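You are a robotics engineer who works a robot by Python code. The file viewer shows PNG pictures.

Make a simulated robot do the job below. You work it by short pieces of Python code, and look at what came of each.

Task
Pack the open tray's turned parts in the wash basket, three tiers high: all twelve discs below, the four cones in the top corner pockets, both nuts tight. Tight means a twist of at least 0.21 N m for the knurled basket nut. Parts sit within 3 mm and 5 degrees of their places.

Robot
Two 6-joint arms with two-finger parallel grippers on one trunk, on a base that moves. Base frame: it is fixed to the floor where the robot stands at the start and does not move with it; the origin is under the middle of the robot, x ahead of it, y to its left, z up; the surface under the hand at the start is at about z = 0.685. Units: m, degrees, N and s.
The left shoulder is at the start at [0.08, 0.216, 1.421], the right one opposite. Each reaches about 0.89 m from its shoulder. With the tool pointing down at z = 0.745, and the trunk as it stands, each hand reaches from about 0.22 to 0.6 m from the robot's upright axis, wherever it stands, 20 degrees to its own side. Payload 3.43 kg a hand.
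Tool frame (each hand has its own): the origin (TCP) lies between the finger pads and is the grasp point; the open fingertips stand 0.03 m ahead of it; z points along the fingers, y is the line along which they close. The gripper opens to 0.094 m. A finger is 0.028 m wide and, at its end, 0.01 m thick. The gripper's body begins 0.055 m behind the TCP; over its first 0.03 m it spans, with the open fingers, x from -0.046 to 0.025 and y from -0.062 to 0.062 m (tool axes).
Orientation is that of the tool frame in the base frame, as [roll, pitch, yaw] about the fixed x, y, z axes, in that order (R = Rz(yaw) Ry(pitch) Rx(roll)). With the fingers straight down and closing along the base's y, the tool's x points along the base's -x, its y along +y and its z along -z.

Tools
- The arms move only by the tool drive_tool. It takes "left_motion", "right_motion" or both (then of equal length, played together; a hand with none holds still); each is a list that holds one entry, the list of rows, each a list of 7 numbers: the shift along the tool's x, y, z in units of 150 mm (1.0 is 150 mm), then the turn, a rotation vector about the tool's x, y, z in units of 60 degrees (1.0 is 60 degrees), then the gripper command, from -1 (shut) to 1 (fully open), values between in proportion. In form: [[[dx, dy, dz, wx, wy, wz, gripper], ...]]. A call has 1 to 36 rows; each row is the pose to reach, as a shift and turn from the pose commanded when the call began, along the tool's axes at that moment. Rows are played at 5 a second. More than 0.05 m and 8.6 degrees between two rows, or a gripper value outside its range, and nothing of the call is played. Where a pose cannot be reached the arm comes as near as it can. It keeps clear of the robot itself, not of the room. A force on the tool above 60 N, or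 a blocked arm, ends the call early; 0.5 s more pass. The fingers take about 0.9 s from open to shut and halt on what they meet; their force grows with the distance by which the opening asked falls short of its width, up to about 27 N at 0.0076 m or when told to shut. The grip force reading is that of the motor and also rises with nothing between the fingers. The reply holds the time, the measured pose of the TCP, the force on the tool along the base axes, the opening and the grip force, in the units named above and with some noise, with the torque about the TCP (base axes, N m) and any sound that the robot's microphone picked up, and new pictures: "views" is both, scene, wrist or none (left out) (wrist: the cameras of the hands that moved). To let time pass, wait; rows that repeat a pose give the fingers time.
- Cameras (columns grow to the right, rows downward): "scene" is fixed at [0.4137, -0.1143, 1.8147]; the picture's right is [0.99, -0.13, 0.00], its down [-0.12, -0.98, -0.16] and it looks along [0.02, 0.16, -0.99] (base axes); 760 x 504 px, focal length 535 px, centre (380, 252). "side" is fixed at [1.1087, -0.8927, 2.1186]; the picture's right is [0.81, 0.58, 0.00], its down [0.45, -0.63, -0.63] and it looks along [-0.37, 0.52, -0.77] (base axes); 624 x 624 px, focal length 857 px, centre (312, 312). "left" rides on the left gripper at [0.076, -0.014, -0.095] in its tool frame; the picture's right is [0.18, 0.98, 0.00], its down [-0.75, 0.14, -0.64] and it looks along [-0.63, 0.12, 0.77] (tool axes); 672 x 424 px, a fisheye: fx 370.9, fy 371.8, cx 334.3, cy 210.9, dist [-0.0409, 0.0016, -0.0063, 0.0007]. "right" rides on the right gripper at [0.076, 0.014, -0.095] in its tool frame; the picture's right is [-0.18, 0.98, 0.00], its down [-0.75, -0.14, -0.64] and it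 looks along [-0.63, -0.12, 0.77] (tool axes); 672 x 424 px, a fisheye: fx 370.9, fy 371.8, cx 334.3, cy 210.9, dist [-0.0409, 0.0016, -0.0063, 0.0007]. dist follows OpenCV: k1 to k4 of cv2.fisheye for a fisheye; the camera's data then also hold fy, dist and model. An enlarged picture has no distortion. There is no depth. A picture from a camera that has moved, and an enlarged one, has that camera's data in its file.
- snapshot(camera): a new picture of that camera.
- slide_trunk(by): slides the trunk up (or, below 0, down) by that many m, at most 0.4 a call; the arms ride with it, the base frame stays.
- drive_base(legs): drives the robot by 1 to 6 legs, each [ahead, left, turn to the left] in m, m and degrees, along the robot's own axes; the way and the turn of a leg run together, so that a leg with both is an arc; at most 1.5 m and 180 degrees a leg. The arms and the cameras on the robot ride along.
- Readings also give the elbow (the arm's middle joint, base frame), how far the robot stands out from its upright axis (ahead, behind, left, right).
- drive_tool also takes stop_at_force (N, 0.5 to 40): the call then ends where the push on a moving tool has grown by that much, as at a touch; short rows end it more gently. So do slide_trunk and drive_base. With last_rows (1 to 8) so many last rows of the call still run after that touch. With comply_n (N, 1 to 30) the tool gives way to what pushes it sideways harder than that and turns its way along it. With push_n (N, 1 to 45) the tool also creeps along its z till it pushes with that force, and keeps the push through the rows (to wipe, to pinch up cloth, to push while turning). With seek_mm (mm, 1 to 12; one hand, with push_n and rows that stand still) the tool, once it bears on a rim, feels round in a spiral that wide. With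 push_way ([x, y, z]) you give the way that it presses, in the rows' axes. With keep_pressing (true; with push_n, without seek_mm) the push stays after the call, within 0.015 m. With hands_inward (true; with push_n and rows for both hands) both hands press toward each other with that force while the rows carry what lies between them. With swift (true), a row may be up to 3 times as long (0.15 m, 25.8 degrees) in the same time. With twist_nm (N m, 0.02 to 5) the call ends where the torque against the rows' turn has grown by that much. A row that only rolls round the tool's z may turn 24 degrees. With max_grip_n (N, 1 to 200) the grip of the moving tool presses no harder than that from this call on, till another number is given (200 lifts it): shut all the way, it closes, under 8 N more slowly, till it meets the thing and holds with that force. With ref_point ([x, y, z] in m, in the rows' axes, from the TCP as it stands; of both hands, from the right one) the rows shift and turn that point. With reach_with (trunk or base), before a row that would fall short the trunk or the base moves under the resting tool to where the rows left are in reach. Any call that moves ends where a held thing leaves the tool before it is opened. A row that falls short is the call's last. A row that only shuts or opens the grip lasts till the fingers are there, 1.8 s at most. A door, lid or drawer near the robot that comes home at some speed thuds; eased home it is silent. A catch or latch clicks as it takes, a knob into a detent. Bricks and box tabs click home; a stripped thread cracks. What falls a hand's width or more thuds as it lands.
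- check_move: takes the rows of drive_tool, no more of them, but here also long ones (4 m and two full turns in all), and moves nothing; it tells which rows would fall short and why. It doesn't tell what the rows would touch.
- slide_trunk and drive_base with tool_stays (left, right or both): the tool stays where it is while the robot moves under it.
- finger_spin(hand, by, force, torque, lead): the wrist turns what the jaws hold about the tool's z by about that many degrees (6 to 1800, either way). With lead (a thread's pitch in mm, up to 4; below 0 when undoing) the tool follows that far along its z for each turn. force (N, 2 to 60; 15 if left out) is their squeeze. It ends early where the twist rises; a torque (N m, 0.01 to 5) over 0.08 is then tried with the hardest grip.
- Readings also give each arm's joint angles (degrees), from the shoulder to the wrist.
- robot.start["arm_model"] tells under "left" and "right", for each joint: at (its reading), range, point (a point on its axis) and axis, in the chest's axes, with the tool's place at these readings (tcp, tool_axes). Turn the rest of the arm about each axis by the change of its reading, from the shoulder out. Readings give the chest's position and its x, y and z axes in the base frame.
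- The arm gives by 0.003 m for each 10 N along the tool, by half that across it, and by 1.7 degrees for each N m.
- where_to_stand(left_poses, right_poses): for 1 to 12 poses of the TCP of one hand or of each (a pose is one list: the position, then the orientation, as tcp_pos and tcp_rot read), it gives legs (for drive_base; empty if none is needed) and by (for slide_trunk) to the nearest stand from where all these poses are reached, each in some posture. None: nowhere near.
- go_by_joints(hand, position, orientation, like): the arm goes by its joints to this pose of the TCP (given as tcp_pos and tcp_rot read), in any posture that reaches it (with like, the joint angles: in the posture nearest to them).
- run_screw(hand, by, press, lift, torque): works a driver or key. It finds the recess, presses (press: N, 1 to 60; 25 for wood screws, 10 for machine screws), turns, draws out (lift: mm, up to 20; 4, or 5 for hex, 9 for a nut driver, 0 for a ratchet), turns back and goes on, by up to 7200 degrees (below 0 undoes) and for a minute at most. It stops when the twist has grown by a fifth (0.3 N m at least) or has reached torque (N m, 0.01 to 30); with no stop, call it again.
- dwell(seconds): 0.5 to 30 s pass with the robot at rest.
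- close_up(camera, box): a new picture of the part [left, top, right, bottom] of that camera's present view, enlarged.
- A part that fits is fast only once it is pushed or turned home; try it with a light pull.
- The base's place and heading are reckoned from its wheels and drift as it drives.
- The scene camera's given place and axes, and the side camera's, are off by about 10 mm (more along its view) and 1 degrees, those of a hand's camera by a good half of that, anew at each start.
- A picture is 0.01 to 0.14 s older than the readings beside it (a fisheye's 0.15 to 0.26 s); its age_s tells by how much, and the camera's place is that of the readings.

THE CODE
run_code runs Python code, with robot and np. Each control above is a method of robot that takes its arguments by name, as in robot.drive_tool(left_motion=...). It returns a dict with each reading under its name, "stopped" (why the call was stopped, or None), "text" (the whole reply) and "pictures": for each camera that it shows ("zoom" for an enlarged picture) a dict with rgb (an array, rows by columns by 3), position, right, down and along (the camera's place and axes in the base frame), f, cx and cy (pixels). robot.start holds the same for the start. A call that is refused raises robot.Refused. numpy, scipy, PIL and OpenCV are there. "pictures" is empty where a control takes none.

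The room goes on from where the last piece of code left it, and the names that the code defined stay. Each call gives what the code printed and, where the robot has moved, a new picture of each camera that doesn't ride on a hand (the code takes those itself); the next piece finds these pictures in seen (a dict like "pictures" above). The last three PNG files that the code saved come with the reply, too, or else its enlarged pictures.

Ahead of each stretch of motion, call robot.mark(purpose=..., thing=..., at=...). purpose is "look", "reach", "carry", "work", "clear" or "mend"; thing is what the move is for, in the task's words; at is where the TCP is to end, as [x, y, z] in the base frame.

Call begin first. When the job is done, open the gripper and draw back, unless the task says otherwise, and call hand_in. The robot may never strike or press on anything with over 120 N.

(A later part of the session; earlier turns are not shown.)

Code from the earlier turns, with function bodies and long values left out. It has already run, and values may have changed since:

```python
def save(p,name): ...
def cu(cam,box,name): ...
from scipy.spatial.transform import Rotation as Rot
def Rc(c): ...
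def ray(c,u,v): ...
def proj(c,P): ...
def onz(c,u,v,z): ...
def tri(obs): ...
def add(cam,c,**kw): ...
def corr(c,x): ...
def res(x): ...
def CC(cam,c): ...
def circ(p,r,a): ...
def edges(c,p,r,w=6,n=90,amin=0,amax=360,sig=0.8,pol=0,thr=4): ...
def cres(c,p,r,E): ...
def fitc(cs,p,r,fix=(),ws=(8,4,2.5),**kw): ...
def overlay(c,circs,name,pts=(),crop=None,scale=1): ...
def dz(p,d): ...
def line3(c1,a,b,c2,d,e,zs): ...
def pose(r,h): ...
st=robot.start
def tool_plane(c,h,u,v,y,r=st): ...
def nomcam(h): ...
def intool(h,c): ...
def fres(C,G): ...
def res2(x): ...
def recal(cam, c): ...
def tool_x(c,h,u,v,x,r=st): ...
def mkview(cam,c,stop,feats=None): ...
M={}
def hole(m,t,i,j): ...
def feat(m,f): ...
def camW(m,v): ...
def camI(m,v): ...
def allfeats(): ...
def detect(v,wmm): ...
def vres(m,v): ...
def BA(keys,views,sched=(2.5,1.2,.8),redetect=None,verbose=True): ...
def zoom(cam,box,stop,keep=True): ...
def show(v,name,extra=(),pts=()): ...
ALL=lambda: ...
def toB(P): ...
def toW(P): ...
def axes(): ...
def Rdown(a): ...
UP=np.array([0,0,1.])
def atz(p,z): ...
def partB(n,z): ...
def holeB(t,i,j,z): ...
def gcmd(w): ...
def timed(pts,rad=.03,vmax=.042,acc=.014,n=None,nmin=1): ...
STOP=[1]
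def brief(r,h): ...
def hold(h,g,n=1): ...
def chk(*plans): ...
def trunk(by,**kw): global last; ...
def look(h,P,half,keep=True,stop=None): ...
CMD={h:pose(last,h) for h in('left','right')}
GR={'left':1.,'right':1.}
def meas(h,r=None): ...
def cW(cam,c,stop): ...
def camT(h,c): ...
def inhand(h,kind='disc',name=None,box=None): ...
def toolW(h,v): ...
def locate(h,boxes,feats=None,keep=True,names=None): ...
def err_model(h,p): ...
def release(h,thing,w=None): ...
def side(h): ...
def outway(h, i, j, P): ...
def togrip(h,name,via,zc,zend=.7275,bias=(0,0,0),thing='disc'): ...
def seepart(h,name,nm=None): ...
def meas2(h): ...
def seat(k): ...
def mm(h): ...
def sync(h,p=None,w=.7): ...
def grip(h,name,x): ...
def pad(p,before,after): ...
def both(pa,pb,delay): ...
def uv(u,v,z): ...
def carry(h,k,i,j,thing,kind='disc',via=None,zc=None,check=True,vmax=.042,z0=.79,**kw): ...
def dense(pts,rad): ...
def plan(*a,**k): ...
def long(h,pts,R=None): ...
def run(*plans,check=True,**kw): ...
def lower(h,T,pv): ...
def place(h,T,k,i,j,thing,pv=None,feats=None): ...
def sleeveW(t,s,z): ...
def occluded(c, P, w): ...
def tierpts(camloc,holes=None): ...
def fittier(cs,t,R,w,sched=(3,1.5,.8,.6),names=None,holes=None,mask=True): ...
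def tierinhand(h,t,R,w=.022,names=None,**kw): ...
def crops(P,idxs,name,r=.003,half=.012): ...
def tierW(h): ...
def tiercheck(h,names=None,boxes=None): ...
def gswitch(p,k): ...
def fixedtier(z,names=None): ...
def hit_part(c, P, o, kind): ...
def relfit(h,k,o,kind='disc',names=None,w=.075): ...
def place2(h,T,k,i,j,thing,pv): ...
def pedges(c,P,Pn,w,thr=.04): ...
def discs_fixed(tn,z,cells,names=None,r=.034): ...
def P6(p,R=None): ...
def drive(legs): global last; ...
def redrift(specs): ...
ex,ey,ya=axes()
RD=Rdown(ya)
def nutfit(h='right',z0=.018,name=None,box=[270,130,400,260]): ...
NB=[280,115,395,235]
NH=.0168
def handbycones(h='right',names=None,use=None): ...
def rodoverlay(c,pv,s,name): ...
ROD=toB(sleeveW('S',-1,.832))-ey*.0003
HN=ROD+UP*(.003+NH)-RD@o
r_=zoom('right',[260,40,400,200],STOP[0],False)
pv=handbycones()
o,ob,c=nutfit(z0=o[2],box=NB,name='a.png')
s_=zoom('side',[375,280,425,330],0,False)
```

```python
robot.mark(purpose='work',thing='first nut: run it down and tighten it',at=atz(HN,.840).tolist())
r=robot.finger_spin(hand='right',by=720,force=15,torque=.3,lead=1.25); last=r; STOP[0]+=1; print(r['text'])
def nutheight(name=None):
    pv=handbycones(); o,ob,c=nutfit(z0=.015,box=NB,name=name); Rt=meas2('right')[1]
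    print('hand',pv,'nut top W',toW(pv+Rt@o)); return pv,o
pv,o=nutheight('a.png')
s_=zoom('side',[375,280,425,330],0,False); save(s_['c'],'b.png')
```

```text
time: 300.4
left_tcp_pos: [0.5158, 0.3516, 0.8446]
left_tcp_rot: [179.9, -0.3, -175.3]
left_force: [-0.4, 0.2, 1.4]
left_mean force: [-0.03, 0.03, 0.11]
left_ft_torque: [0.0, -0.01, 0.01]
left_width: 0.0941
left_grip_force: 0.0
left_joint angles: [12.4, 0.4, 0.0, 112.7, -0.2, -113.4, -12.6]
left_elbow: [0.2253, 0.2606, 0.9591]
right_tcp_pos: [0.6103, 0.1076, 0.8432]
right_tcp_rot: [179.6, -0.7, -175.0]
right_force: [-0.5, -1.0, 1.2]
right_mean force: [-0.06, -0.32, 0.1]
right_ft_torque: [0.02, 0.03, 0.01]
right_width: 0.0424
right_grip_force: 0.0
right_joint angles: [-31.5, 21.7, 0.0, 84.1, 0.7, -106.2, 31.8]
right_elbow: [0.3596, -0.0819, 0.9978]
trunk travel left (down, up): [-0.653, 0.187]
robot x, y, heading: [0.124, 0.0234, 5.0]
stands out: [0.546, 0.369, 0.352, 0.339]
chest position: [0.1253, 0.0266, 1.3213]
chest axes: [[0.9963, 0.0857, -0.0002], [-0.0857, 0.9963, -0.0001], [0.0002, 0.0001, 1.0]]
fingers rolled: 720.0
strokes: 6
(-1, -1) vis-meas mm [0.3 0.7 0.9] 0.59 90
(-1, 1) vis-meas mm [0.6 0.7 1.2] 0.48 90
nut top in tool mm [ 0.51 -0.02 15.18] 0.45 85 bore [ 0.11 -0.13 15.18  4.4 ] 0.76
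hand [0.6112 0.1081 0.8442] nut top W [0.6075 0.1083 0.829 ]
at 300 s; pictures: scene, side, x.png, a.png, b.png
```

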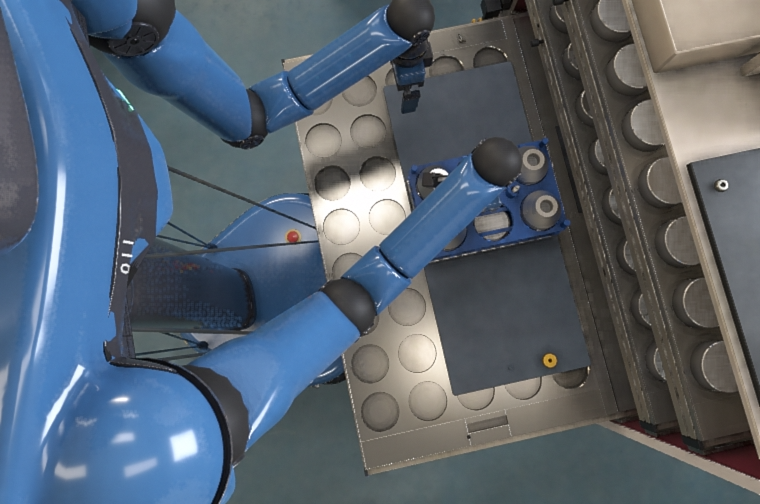

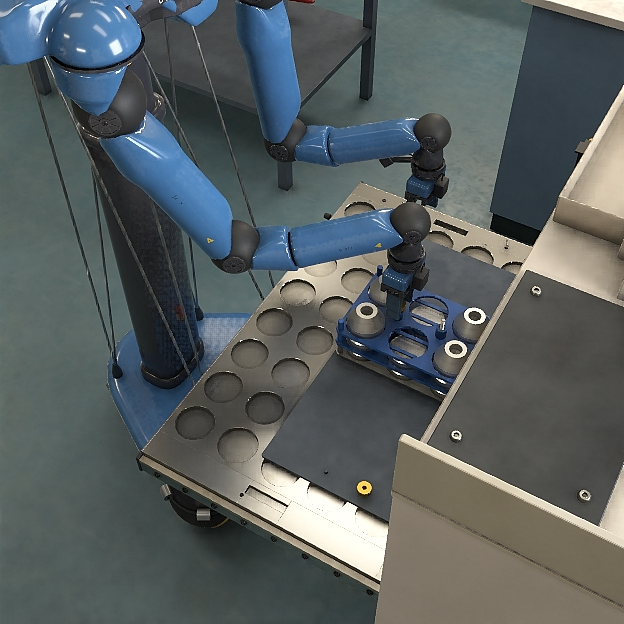

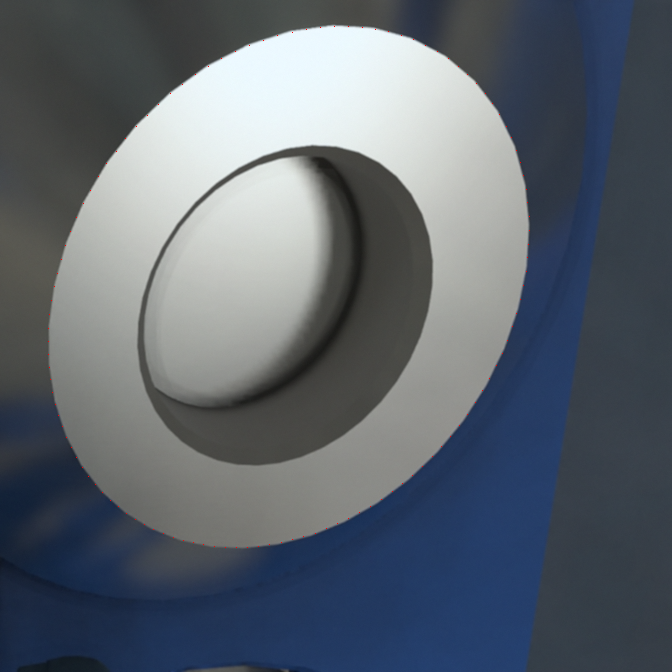

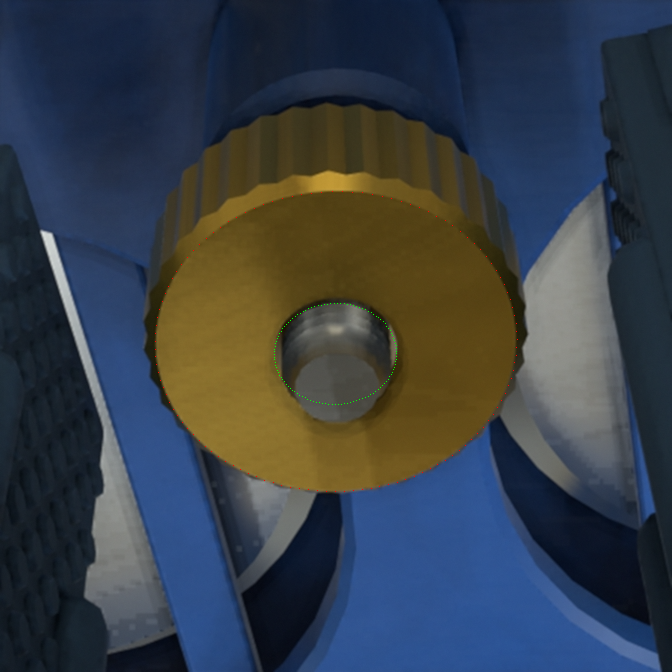

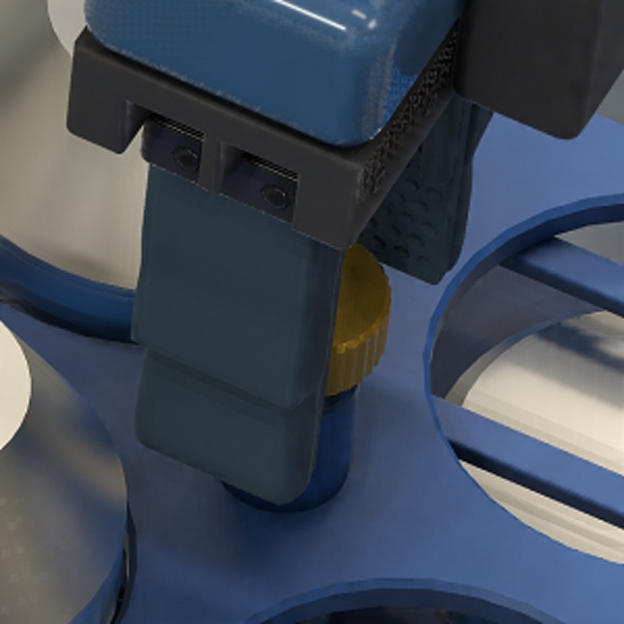

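```python
r=robot.finger_spin(hand='right',by=1800,force=15,torque=.32,lead=1.25); last=r; STOP[0]+=1
print('\n'.join(l for l in r['text'].split('\n') if not l.startswith('left_')))
pv,o=nutheight('a.png')
s_=zoom('side',[375,280,425,330],0,False); save(s_['c'],'b.png')
```

```text
time: 357.2
right_tcp_pos: [0.6094, 0.1083, 0.8411]
right_tcp_rot: [-179.7, -0.8, 93.7]
right_force: [-0.2, -0.5, 0.4]
right_mean force: [-0.12, -0.1, 0.1]
right_ft_torque: [0.03, 0.0, -0.01]
right_width: 0.0424
right_grip_force: 0.1
right_joint angles: [-31.5, 21.3, 0.0, 84.2, 0.9, -105.4, 122.9]
right_elbow: [0.3569, -0.0833, 0.9969]
trunk travel left (down, up): [-0.653, 0.187]
robot x, y, heading: [0.124, 0.0234, 5.0]
stands out: [0.544, 0.369, 0.352, 0.339]
chest position: [0.1252, 0.0266, 1.3213]
chest axes: [[0.9963, 0.0857, -0.0002], [-0.0857, 0.9963, -0.0001], [0.0002, 0.0001, 1.0]]
fingers rolled: 800.0
strokes: 7
stopped: the twist at the wrist rose to the torque asked for
(-1, 1) vis-meas mm [ 1.7 -0.   1.1] 0.66 83
(1, -1) vis-meas mm [ 2.2 -1.5 -0.1] 0.59 76
numpy/_core/fromnumeric.py:3860: RuntimeWarning: Mean of empty slice.
  return _methods._mean(a, axis=axis, dtype=dtype,
numpy/_core/_methods.py:144: RuntimeWarning: invalid value encountered in scalar divide
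  ret = ret.dtype.type(ret / rcount)
nut top in tool mm [ 0.03 -0.26 14.88] 0.59 87 bore [ 0.1  -0.25 14.88  3.94] 0.3
hand [nan nan nan] nut top W [nan nan nan]
at 357 s; pictures: scene, side, x.png, a.png, b.png
```

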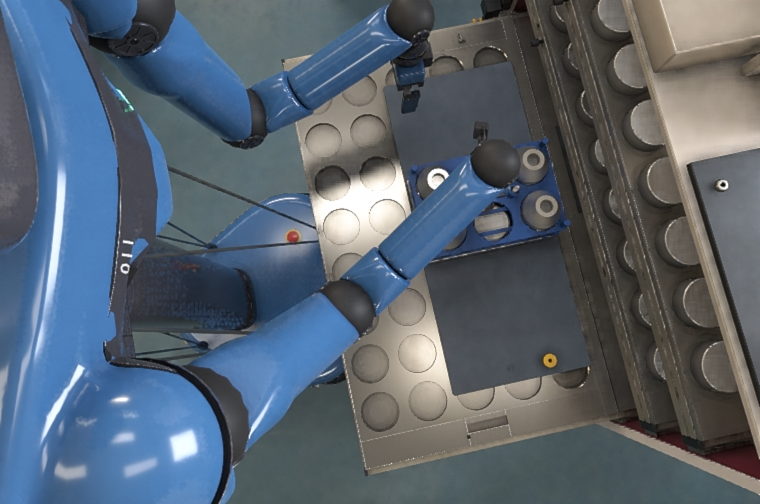

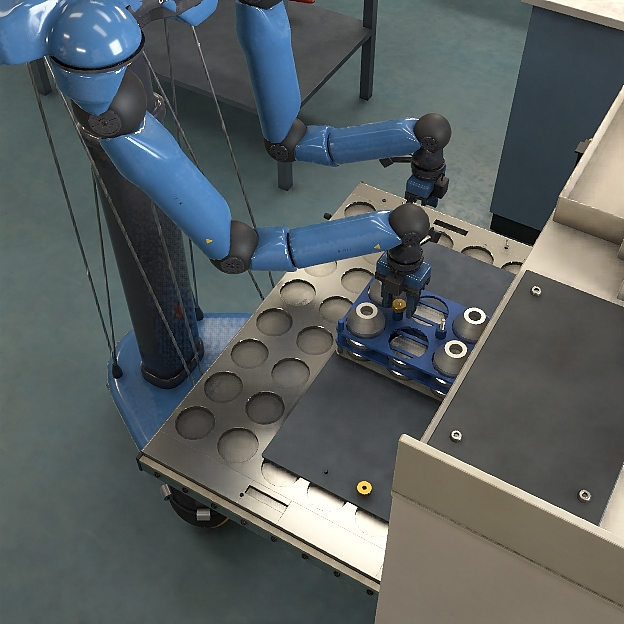

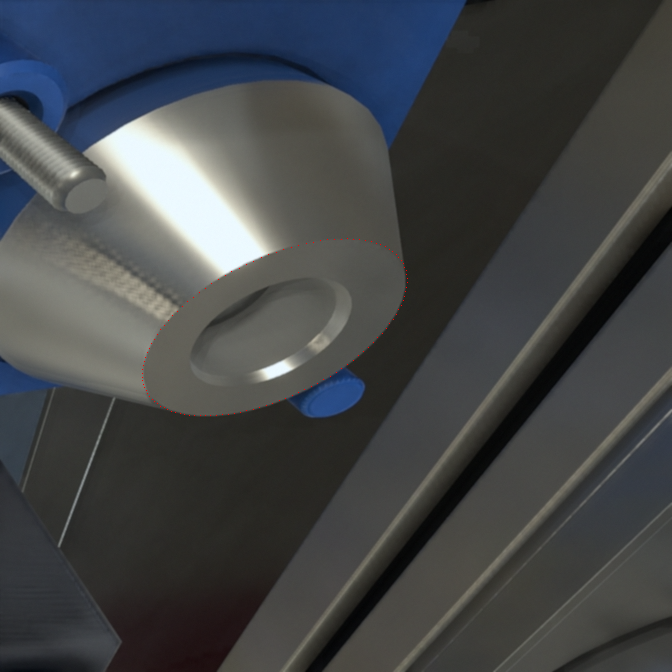

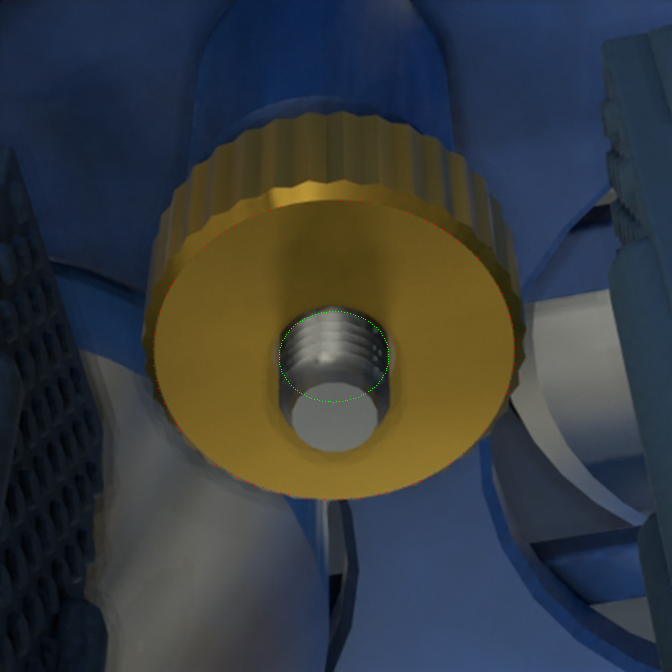

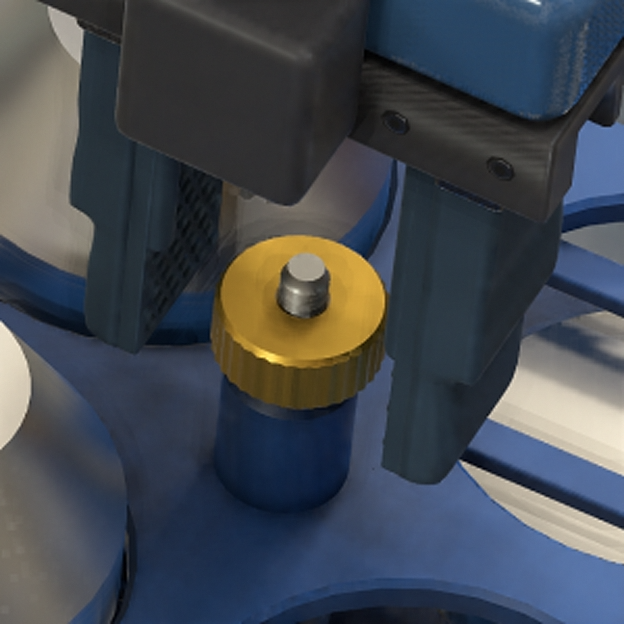

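```python
def nutfixed(s,z=.826):
    P=sleeveW('S',s,z); cs=[]
    for cam,hf in(('side',20),('scene',18)):
        cc=camW(M,mkview(cam,st['pictures'][cam],0)); u=proj(cc,P)[0]
        cs.append(camI(M,zoom(cam,[u[0]-hf,u[1]-hf,u[0]+hf,u[1]+hf],0,False)))
    return P,cs
P,cs=nutfixed(-1); print(fitc(cs[:1],P,.013,fix='xyr',ws=(16,8,3),thr=3))
yw=np.radians(last['right_tcp_rot'][2]-180)
CMD['right']=(mm('right'),Rdown(yw)); GR['right']=gcmd(.0424)
P=toB(np.r_[M['nut2'],.7345])
robot.mark(purpose='reach',thing='second nut',at=P.tolist())
p=plan('right',[atz(CMD['right'][0],.876),uv(-.02,-.16,.870),atz(P,.79),P],RD,g=gcmd(.0435),rad=[(.01,.02),.04,(.04,.03)],rspan=(.2,.85))
r=run(p); sync('right')
x,xb,c=nutfit(z0=.017,name='a.png',box=NB)
P1,cs=nutfixed(-1); xx,e,n=fitc(cs,P1,.013,fix='r',ws=(16,8,3),thr=3); print(xx,e,n); overlay(cs[0],[(xx[:3],.013),(sleeveW('T3',-1,.8082),.0094)],'b.png')
```

```text
(array([0.6071, 0.1087, 0.8244, 0.013 ]), np.float64(1.1588345971604492), 48)
right t=361.8 pos [0.7459, -0.2203, 0.7307] rot [179.2, -0.3, -175.0] F [0.2, 0.1, 0.8] T [-0.08, 0.02, 0.02] w 0.0437 gf 0.1 H 1.321 q [9.5, 31.4, 0.0, 48.0, 0.7, -79.9, -9.6] | stopped: None | ["right joints allow a turn about the tool's z of: [180.0, -160.0]"]
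   err mm [ 0.2  1.  -3.8] rows 22
nut top in tool mm [ 4.98 -1.21  7.12] 0.83 72 bore [ 4.34 -1.27  7.12  4.17] 0.21
[0.6077 0.1081 0.8256 0.013 ] 0.40112909913860717 176
at 362 s; pictures: scene, side, a.png, b.png
```

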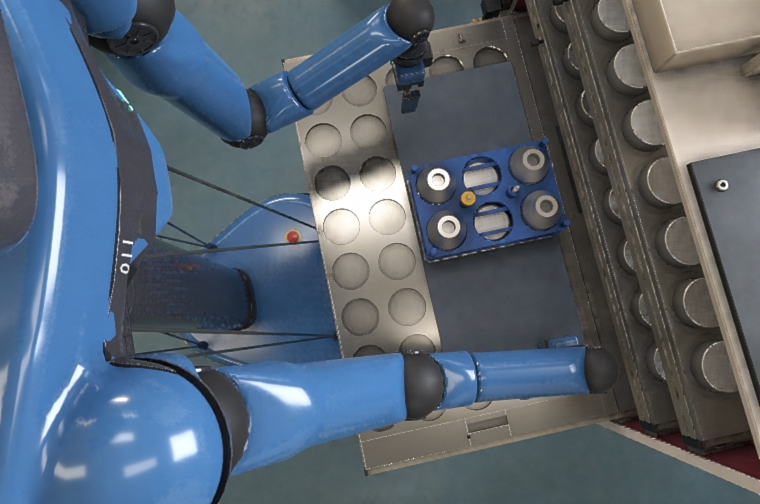

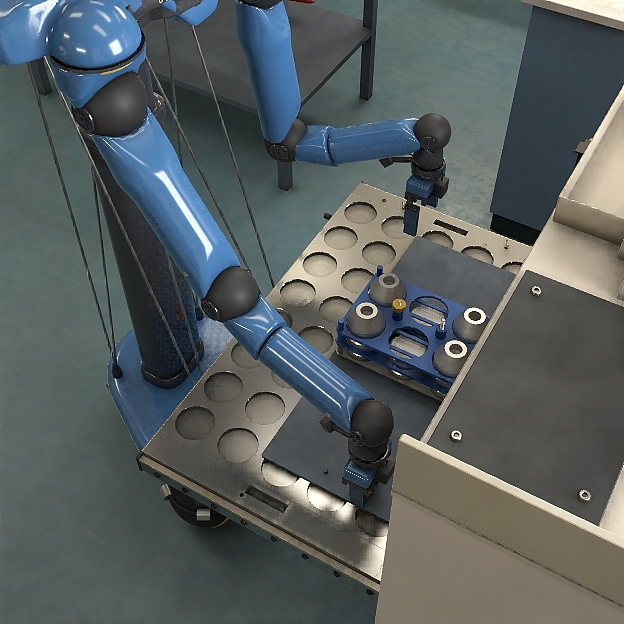

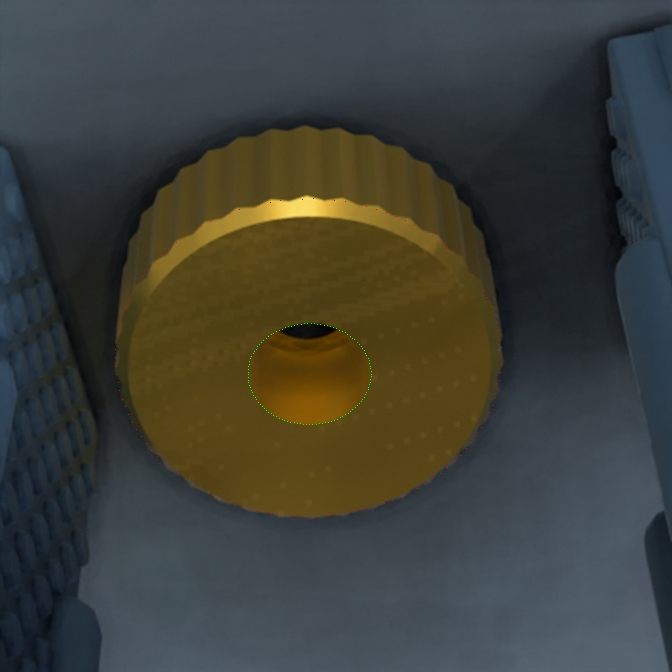

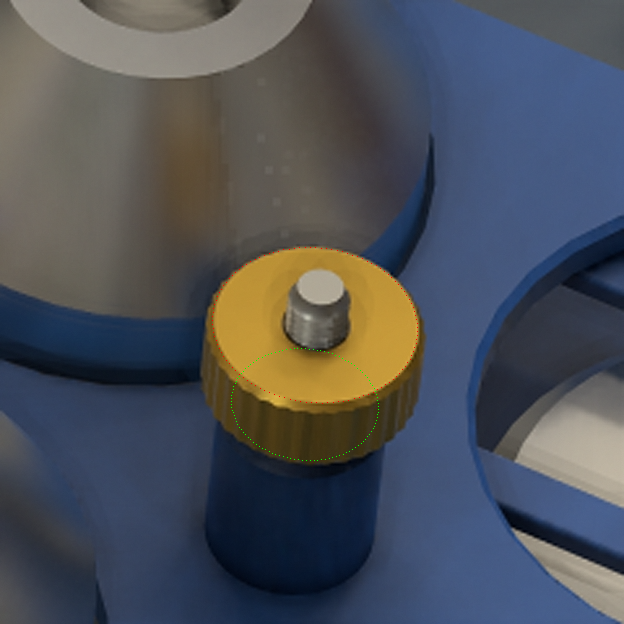

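```python
def nutfit(h='right',z0=.015,name=None,box=NB,x0=(0,0)):
    c=camT(h,robot.close_up(camera=h,box=box)['pictures']['zoom'])
    xb,eb,nb=fitc([c],np.array([x0[0],x0[1],z0]),.00439,fix='z',ws=(30,14,6,3),thr=2)
    x,e,n=fitc([c],xb[:3],.013,fix='r',ws=(7,4,2.5),thr=2)
    if name: overlay(c,[(x[:3],x[3]),(xb[:3],xb[3])],name)
    print('nut top in tool mm',(x[:3]*1e3).round(2),round(e,2),n,'bore',(xb*1e3).round(2),round(eb,2)); return x[:3],xb,c
x,xb,c=nutfit(z0=.0135,name='a.png',x0=(0,-.002))
Rm=meas2('right')[1]; print(Rot.from_matrix(Rm).as_euler('xyz',degrees=True))
assert abs(x[2]-.0135)<.002
```

```text
nut top in tool mm [-0.03 -2.08 13.37] 0.6 77 bore [-0.11 -2.09 13.5   4.41] 0.2
[ 179.1321   -0.4373 -175.1058]
at 362 s; pictures: a.png
```

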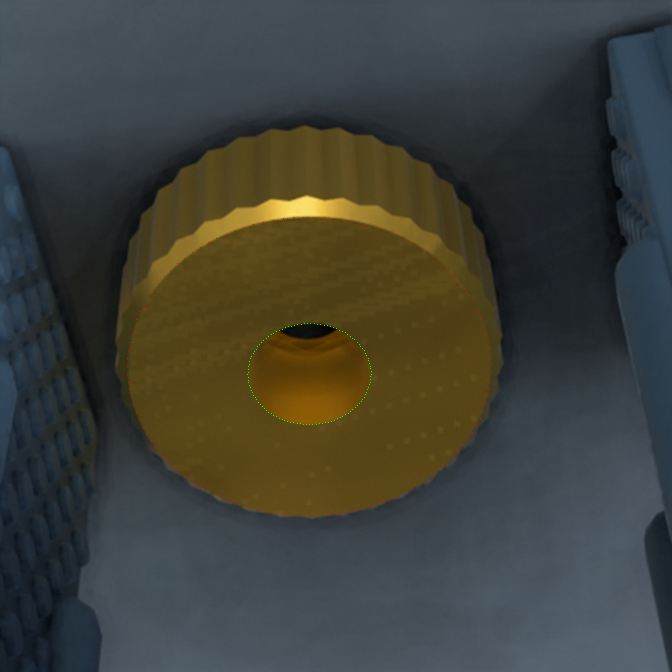

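```python
Pn=toB(np.r_[M['nut2'],M['nut'][0]])
Rm2=Rot.from_euler('xyz',[179.25,-.25,-175.1],degrees=True).as_matrix()
CMD['right']=(Pn-Rm@x,Rm2)
p=plan('right',[Pn+UP*.0152],RD,n=2); p['rows'].append(p['rows'][-1][:6]+[-1.]); r=run(p)
assert .024<r['right_width']<.029
o,ob,c=nutfit(z0=.015)
CMD['right']=(Pn-RD@o,RD); P0=CMD['right'][0]; print(P0,mm('right'))
ROD=toB(sleeveW('S',1,.832))+np.array([.0004,-.0003,0]); NH=.0172
HN=ROD+UP*(.004+NH)-RD@o
robot.mark(purpose='carry',thing='second nut onto the far rod',at=(HN-UP*.021).tolist())
r=run(plan('right',[atz(P0,.80),uv(.05,-.17,.872),atz(HN,.880),HN],RD,g=-1,rad=[(.03,.03),.04,(.025,.008)]))
o,ob,c=nutfit(z0=o[2])
pv=handbycones(); print(pv,mm('right'),HN,(pv-HN)*1e3)
r_=zoom('right',[260,40,400,200],STOP[0],False); rodoverlay(camT('right',r_['c']),pv,1,'c.png')
```

```text
right t=363.2 pos [0.7472, -0.2232, 0.7327] rot [179.8, -0.1, -175.0] F [-1.0, 0.0, 1.0] T [-0.03, -0.01, -0.01] w 0.0271 gf 26.6 H 1.321 q [9.5, 31.2, 0.0, 48.7, 0.2, -79.9, -9.6] | stopped: None | ["right joints allow a turn about the tool's z of: [180.0, -160.0]"]
   err mm [ 1.5 -1.9  0.1] rows 3
nut top in tool mm [ 0.54 -0.08 14.68] 0.16 70 bore [ 0.32 -0.11 15.    4.41] 0.13
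[ 0.7462 -0.2212  0.732 ] [ 0.747  -0.223   0.7319]
right t=366.5 pos [0.7059, 0.1163, 0.8686] rot [179.8, -0.1, -175.0] F [0.2, 0.1, -0.6] T [-0.04, 0.03, 0.01] w 0.0271 gf 27.4 H 1.321 q [-26.6, 36.7, 0.0, 63.6, 0.2, -100.2, 26.6] | stopped: None | ["right joints allow a turn about the tool's z of: [140.0, -190.0]"]
   err mm [0.3 0.  0.7] rows 15
nut top in tool mm [ 0.56 -0.04 14.57] 0.19 69 bore [ 0.51 -0.06 14.68  4.39] 0.08
(1, 1) vis-meas mm [ 0.1 -0.6  1.8] 0.15 48
[nan nan nan] [0.7057 0.1164 0.8678] [0.7056 0.1163 0.8679] [nan nan nan]
at 367 s; pictures: scene, side, x.png, c.png
```

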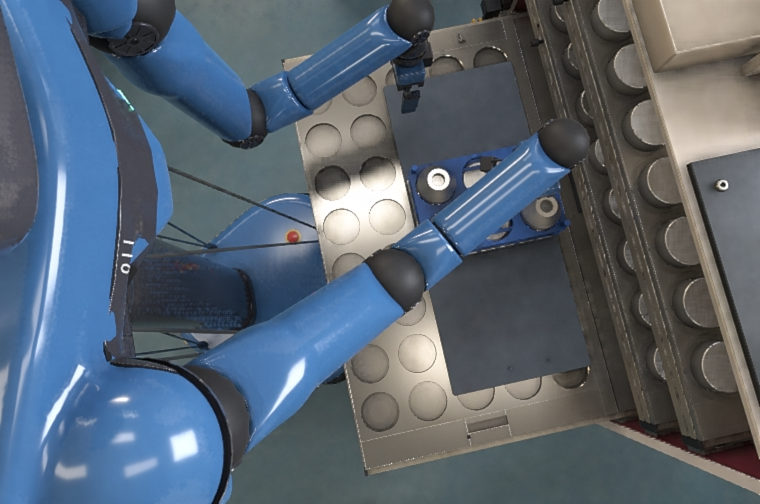

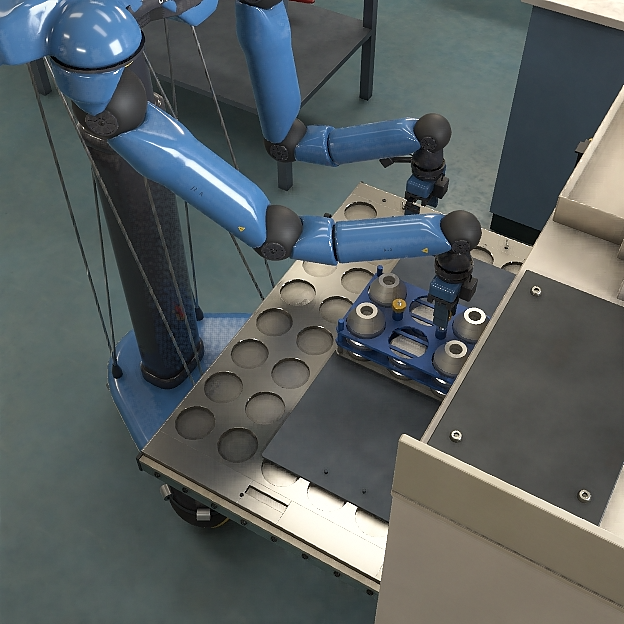

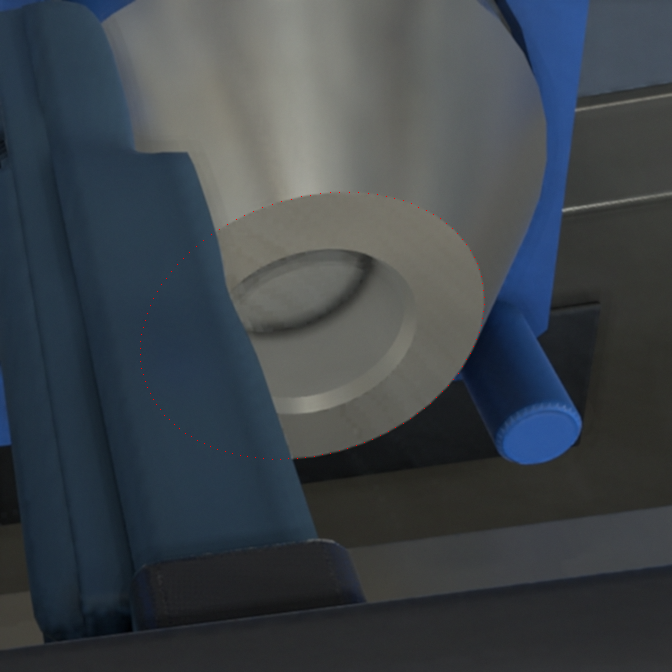

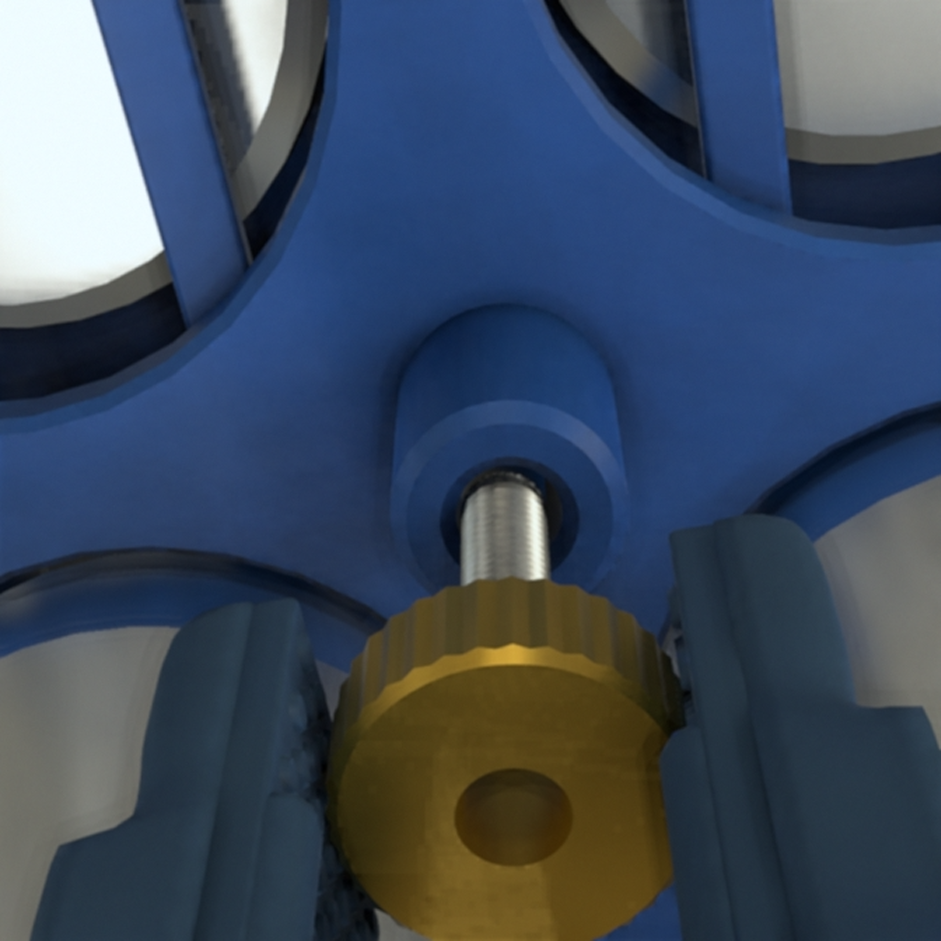

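```python
CMD['right']=(HN+np.array([.0004,.0001,.001]),RD)
p=plan('right',[atz(HN,.865),atz(HN,.8425)],RD,rad=.001,vmax=.0015,acc=.001); print(len(p['rows']))
r=run(p,stop_at_force=4)
o,ob,c=nutfit(z0=o[2],name='a.png'); print(mm('right'),'nut top z',mm('right')[2]-o[2])
s_=zoom('side',[418,298,468,348],0,False); save(s_['c'],'b.png')
```

```text
19
right t=370.6 pos [0.705, 0.1159, 0.8445] rot [179.7, -0.1, -175.0] F [-0.5, 3.5, -1.3] T [0.04, 0.04, 0.02] w 0.0271 gf 26.9 H 1.321 q [-26.6, 36.5, 0.0, 59.9, 0.3, -96.3, 26.5] | stopped: stopped in row 18 (right hand): the force on the tool changed by as much as was asked; the commanded pose now lies on the row's line, as far along as the tool got | ["right joints allow a turn about the tool's z of: [140.0, -190.0]", "stopped in row 18 (right hand): the force on the tool changed by as much as was asked; the commanded pose now lies on the row's line, as far along as the tool got"]
   err mm [-0.6 -0.4  2. ] rows 19
nut top in tool mm [ 0.66  0.03 14.62] 0.12 70 bore [ 0.72  0.03 14.57  3.95] 0.33
[0.7049 0.1161 0.844 ] nut top z 0.8294066225871863
at 371 s; pictures: scene, side, a.png, b.png
```

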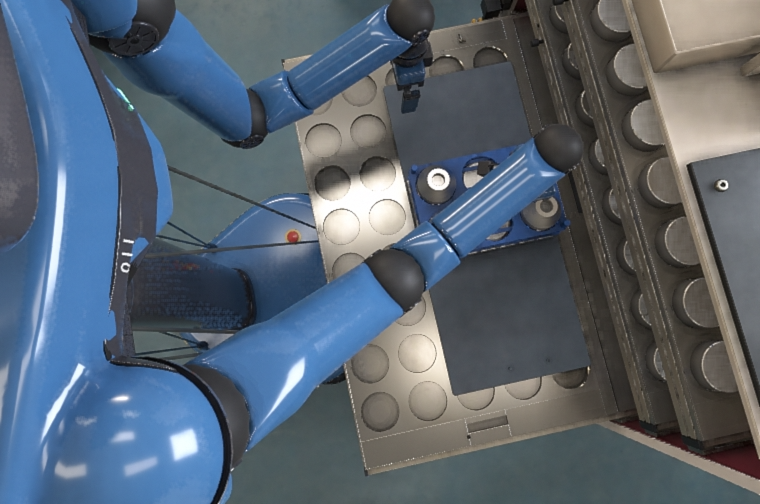

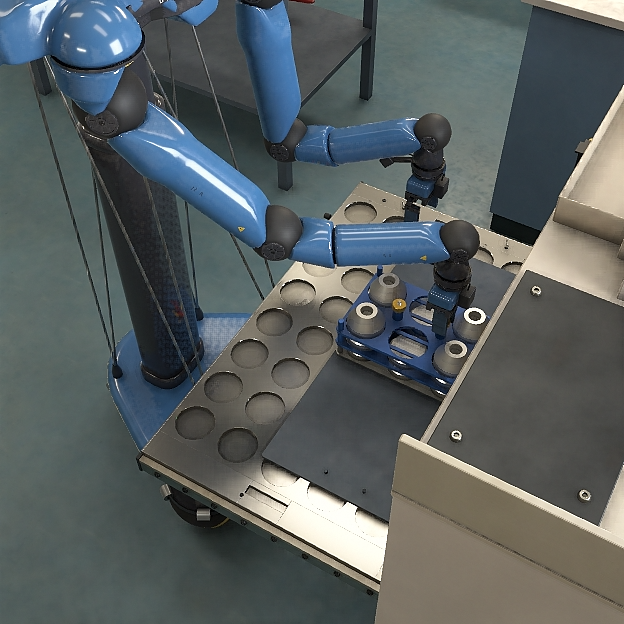

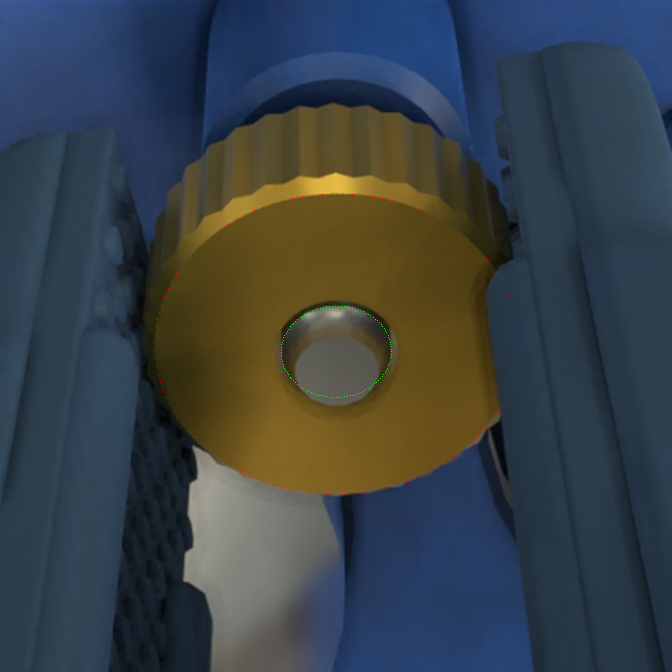

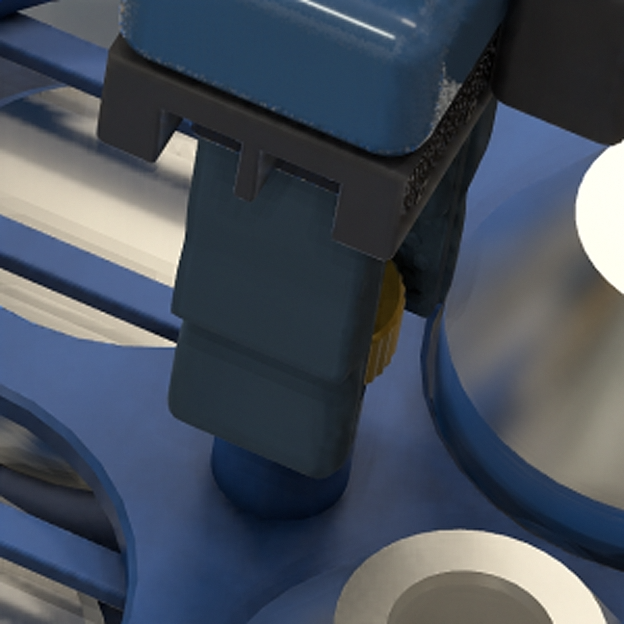

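```python
robot.mark(purpose='work',thing='second nut: run it down and tighten it',at=atz(HN,.840).tolist())
r=robot.finger_spin(hand='right',by=1800,force=15,torque=.32,lead=1.25); last=r; STOP[0]+=1
print('\n'.join(l for l in r['text'].split('\n') if not l.startswith('left_')))
o,ob,c=nutfit(z0=.015,name='a.png'); print(mm('right'),'nut top z',mm('right')[2]-o[2])
s_=zoom('side',[418,298,468,348],0,False); save(s_['c'],'b.png')
```

```text
time: 428.8
right_tcp_pos: [0.7047, 0.1164, 0.8421]
right_tcp_rot: [179.8, 0.0, 64.5]
right_force: [-0.3, -0.7, -0.1]
right_mean force: [-0.26, 0.04, 0.1]
right_ft_torque: [0.03, 0.01, 0.02]
right_width: 0.0425
right_grip_force: 0.0
right_joint angles: [-26.8, 36.3, 0.0, 59.5, -0.2, -95.6, 147.3]
right_elbow: [0.4332, -0.053, 1.051]
trunk travel left (down, up): [-0.653, 0.187]
robot x, y, heading: [0.124, 0.0234, 5.0]
stands out: [0.661, 0.369, 0.352, 0.338]
chest position: [0.1253, 0.0266, 1.3213]
chest axes: [[0.9963, 0.0857, -0.0002], [-0.0857, 0.9963, -0.0001], [0.0002, 0.0001, 1.0]]
fingers rolled: 1020.0
strokes: 7
nut top in tool mm [ 1.35  0.75 13.55] 0.6 23 bore [ 0.43  0.44 15.    3.43] 0.59
[0.7038 0.1156 0.8415] nut top z 0.8279287945660984
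at 429 s; pictures: scene, side, a.png, b.png
```

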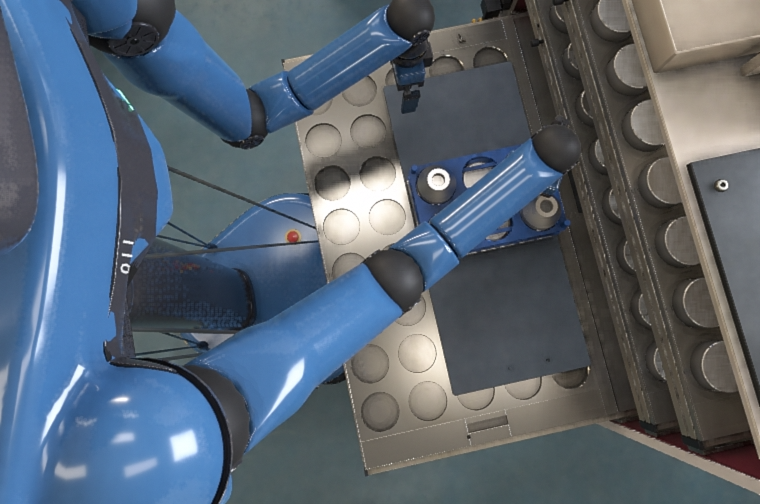

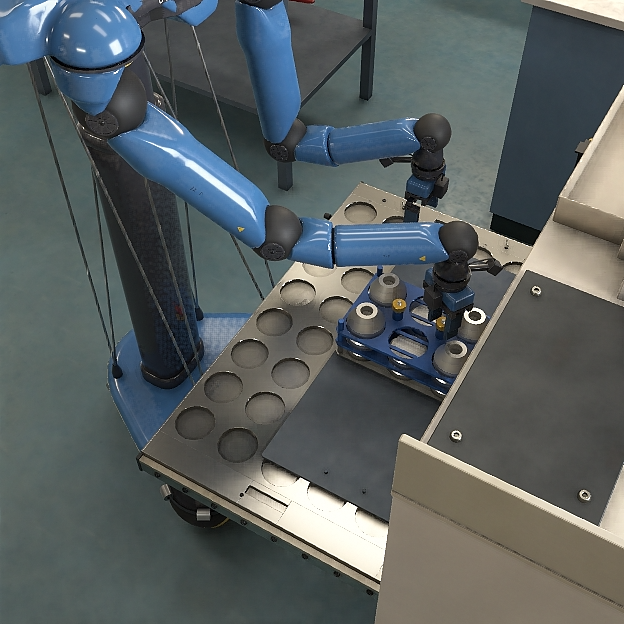

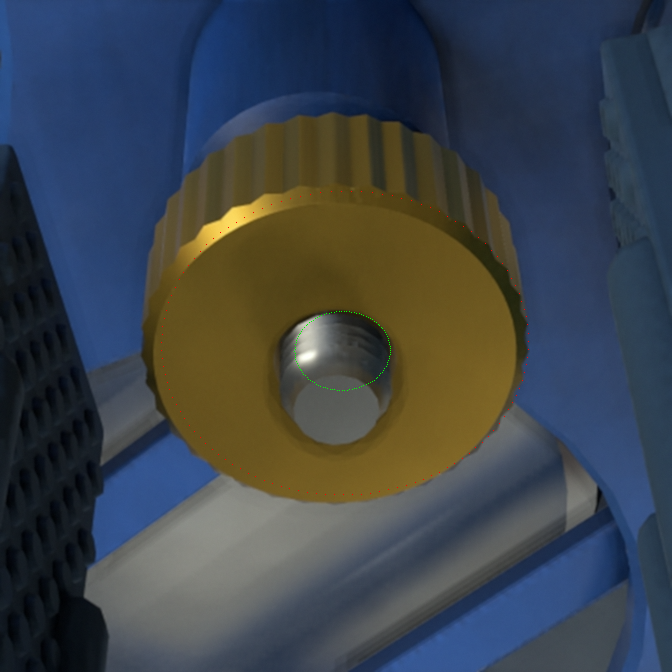

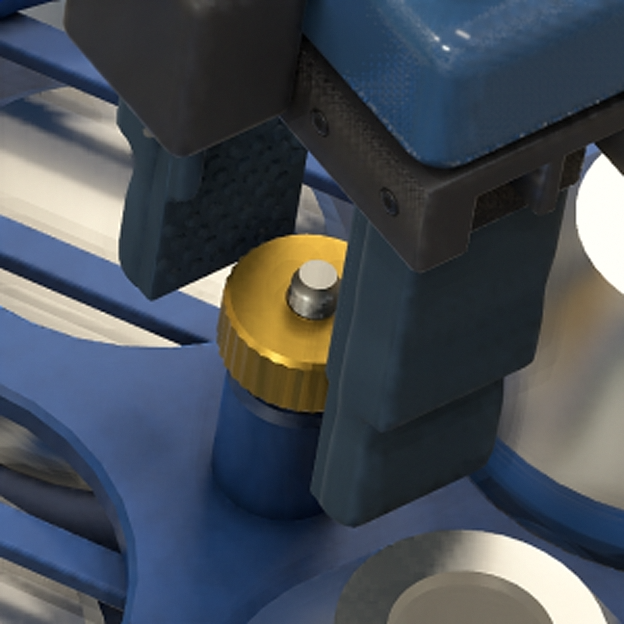

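```python
r=robot.finger_spin(hand='right',by=1080,force=15,torque=.32,lead=1.25); last=r; STOP[0]+=1
print('\n'.join(l for l in r['text'].split('\n') if not l.startswith('left_')))
save(robot.close_up(camera='right',box=NB)['pictures']['zoom'],'a.png'); print(mm('right'))
s_=zoom('side',[418,298,468,348],0,False); save(s_['c'],'b.png')
```

```text
time: 472.9
right_tcp_pos: [0.7048, 0.1159, 0.84]
right_tcp_rot: [-179.7, 0.2, 123.9]
right_force: [-0.5, 0.3, -0.2]
right_mean force: [-0.09, -0.09, 0.13]
right_ft_torque: [0.02, -0.04, 0.03]
right_width: 0.0425
right_grip_force: 0.0
right_joint angles: [-26.9, 36.8, 0.0, 58.3, -0.3, -95.4, 87.8]
right_elbow: [0.435, -0.0499, 1.0534]
trunk travel left (down, up): [-0.653, 0.187]
robot x, y, heading: [0.124, 0.0234, 5.0]
stands out: [0.64, 0.369, 0.352, 0.338]
chest position: [0.1253, 0.0266, 1.3213]
chest axes: [[0.9963, 0.0856, -0.0002], [-0.0856, 0.9963, -0.0001], [0.0002, 0.0001, 1.0]]
fingers rolled: 473.0
strokes: 5
stopped: the twist at the wrist rose to the torque asked for
[0.705  0.1155 0.8396]
at 473 s; pictures: scene, side, a.png, b.png
```

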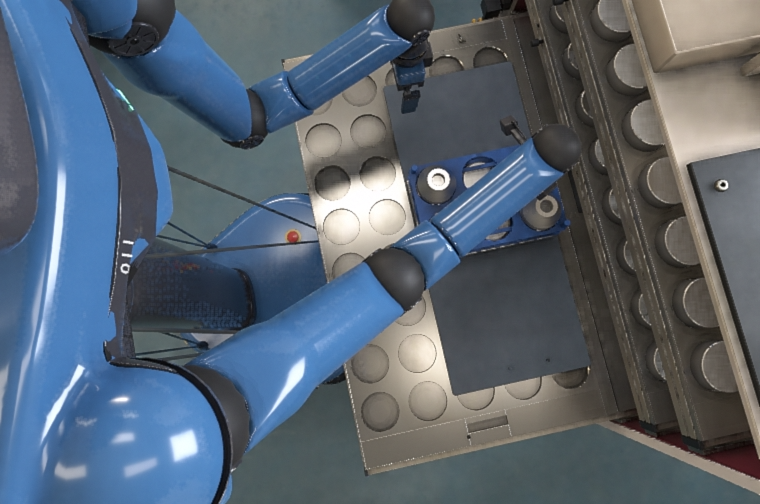

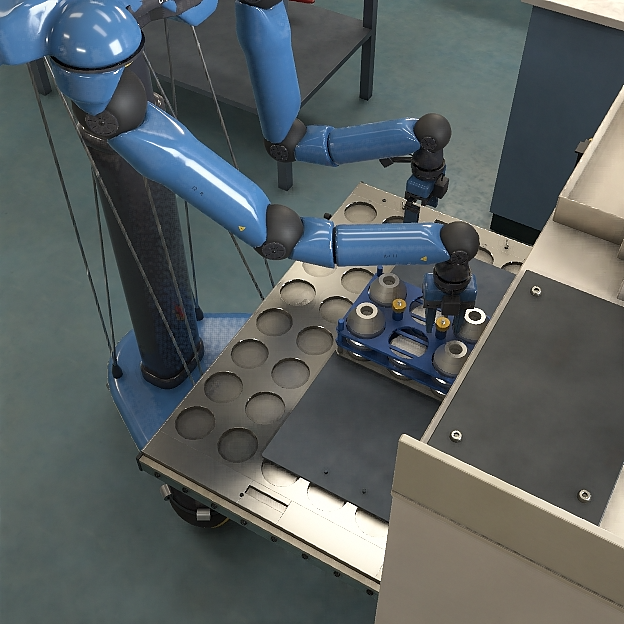

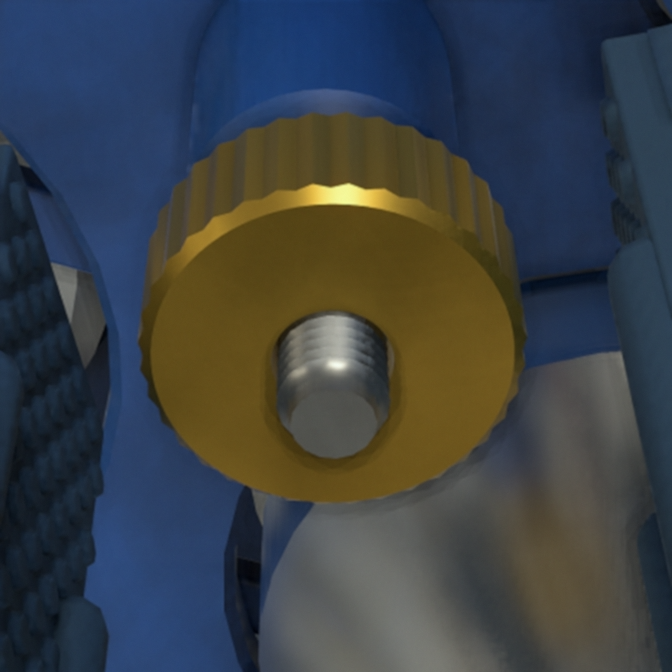

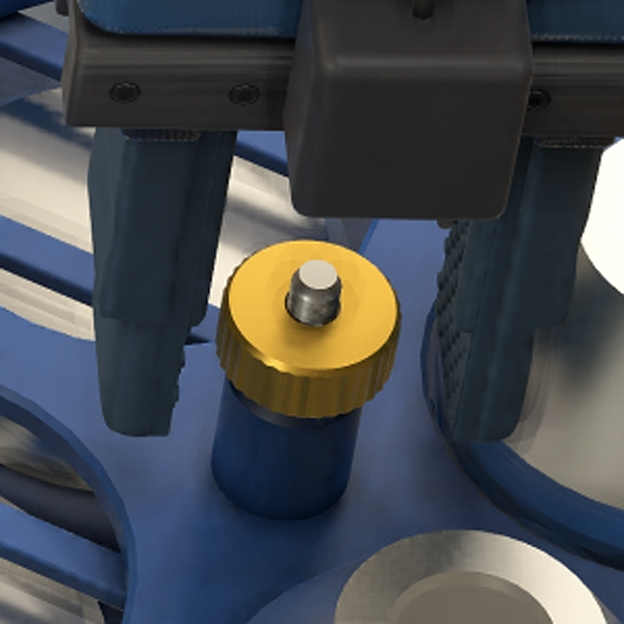

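```python
yw=np.radians(last['right_tcp_rot'][2]-180)
CMD['right']=(mm('right'),Rdown(yw)); GR['right']=gcmd(.0425)
PE=uv(-.12,-.27,.85)
robot.mark(purpose='clear',thing='packed basket',at=PE.tolist())
p=plan('right',[atz(CMD['right'][0],.885),uv(.0,-.13,.88),PE],RD,g=1.,rad=[(.012,.025),.05],rspan=(.25,1)); gswitch(p,5)
r=run(p)
ims=[]
for s in(-1,1):
    P1,cs=nutfixed(s); xx,e,n=fitc(cs,P1,.013,fix='r',ws=(16,8,3),thr=3); print('nut',s,xx,((xx[:3]-P1)*1e3).round(1),e,n)
M['T3f']=fixedtier(.783)
discs_fixed('T3f',.7777+.0449,[(-1,-1),(-1,1),(1,-1),(1,1)],None,r=.021)
cu('side',[325,255,505,415],'a.png'); cu('scene',[395,125,585,275],'b.png'); cu('side',[325,300,445,410],'c.png')
```

```text
right t=476.4 pos [0.5611, -0.1663, 0.8522] rot [-179.6, 0.1, -175.3] F [0.4, 0.0, 0.1] T [0.0, 0.02, -0.02] w 0.0939 gf 0.0 H 1.321 q [2.0, -0.8, 0.0, 115.6, -0.5, -114.7, -2.1] | stopped: None | ["right joints allow a turn about the tool's z of: [170.0, -170.0]"]
   err mm [0.9 0.2 2.2] rows 15
nut -1 [0.6078 0.1081 0.8255 0.013 ] [ 0.7 -0.6 -0.5] 0.4868597076339322 180
nut 1 [0.7024 0.1164 0.8255 0.013 ] [ 0.7 -0.5 -0.5] 0.3239978505836116 169
tier fit 1.0 390
tier at [0.6546 0.1132 0.7832] off mm [0.1 0.3 0.2] rpy [0.1  0.08 5.03] 4.97
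(-1, -1) off mm [-0.6  1.   0.2] 0.19 180
(-1, 1) off mm [1.2 0.1 0.2] 0.16 180
(1, -1) off mm [0.6 0.9 0.1] 0.26 180
(1, 1) off mm [-0.6  0.   0.2] 0.31 180
at 476 s; pictures: scene, side, a.png, b.png, c.png
```

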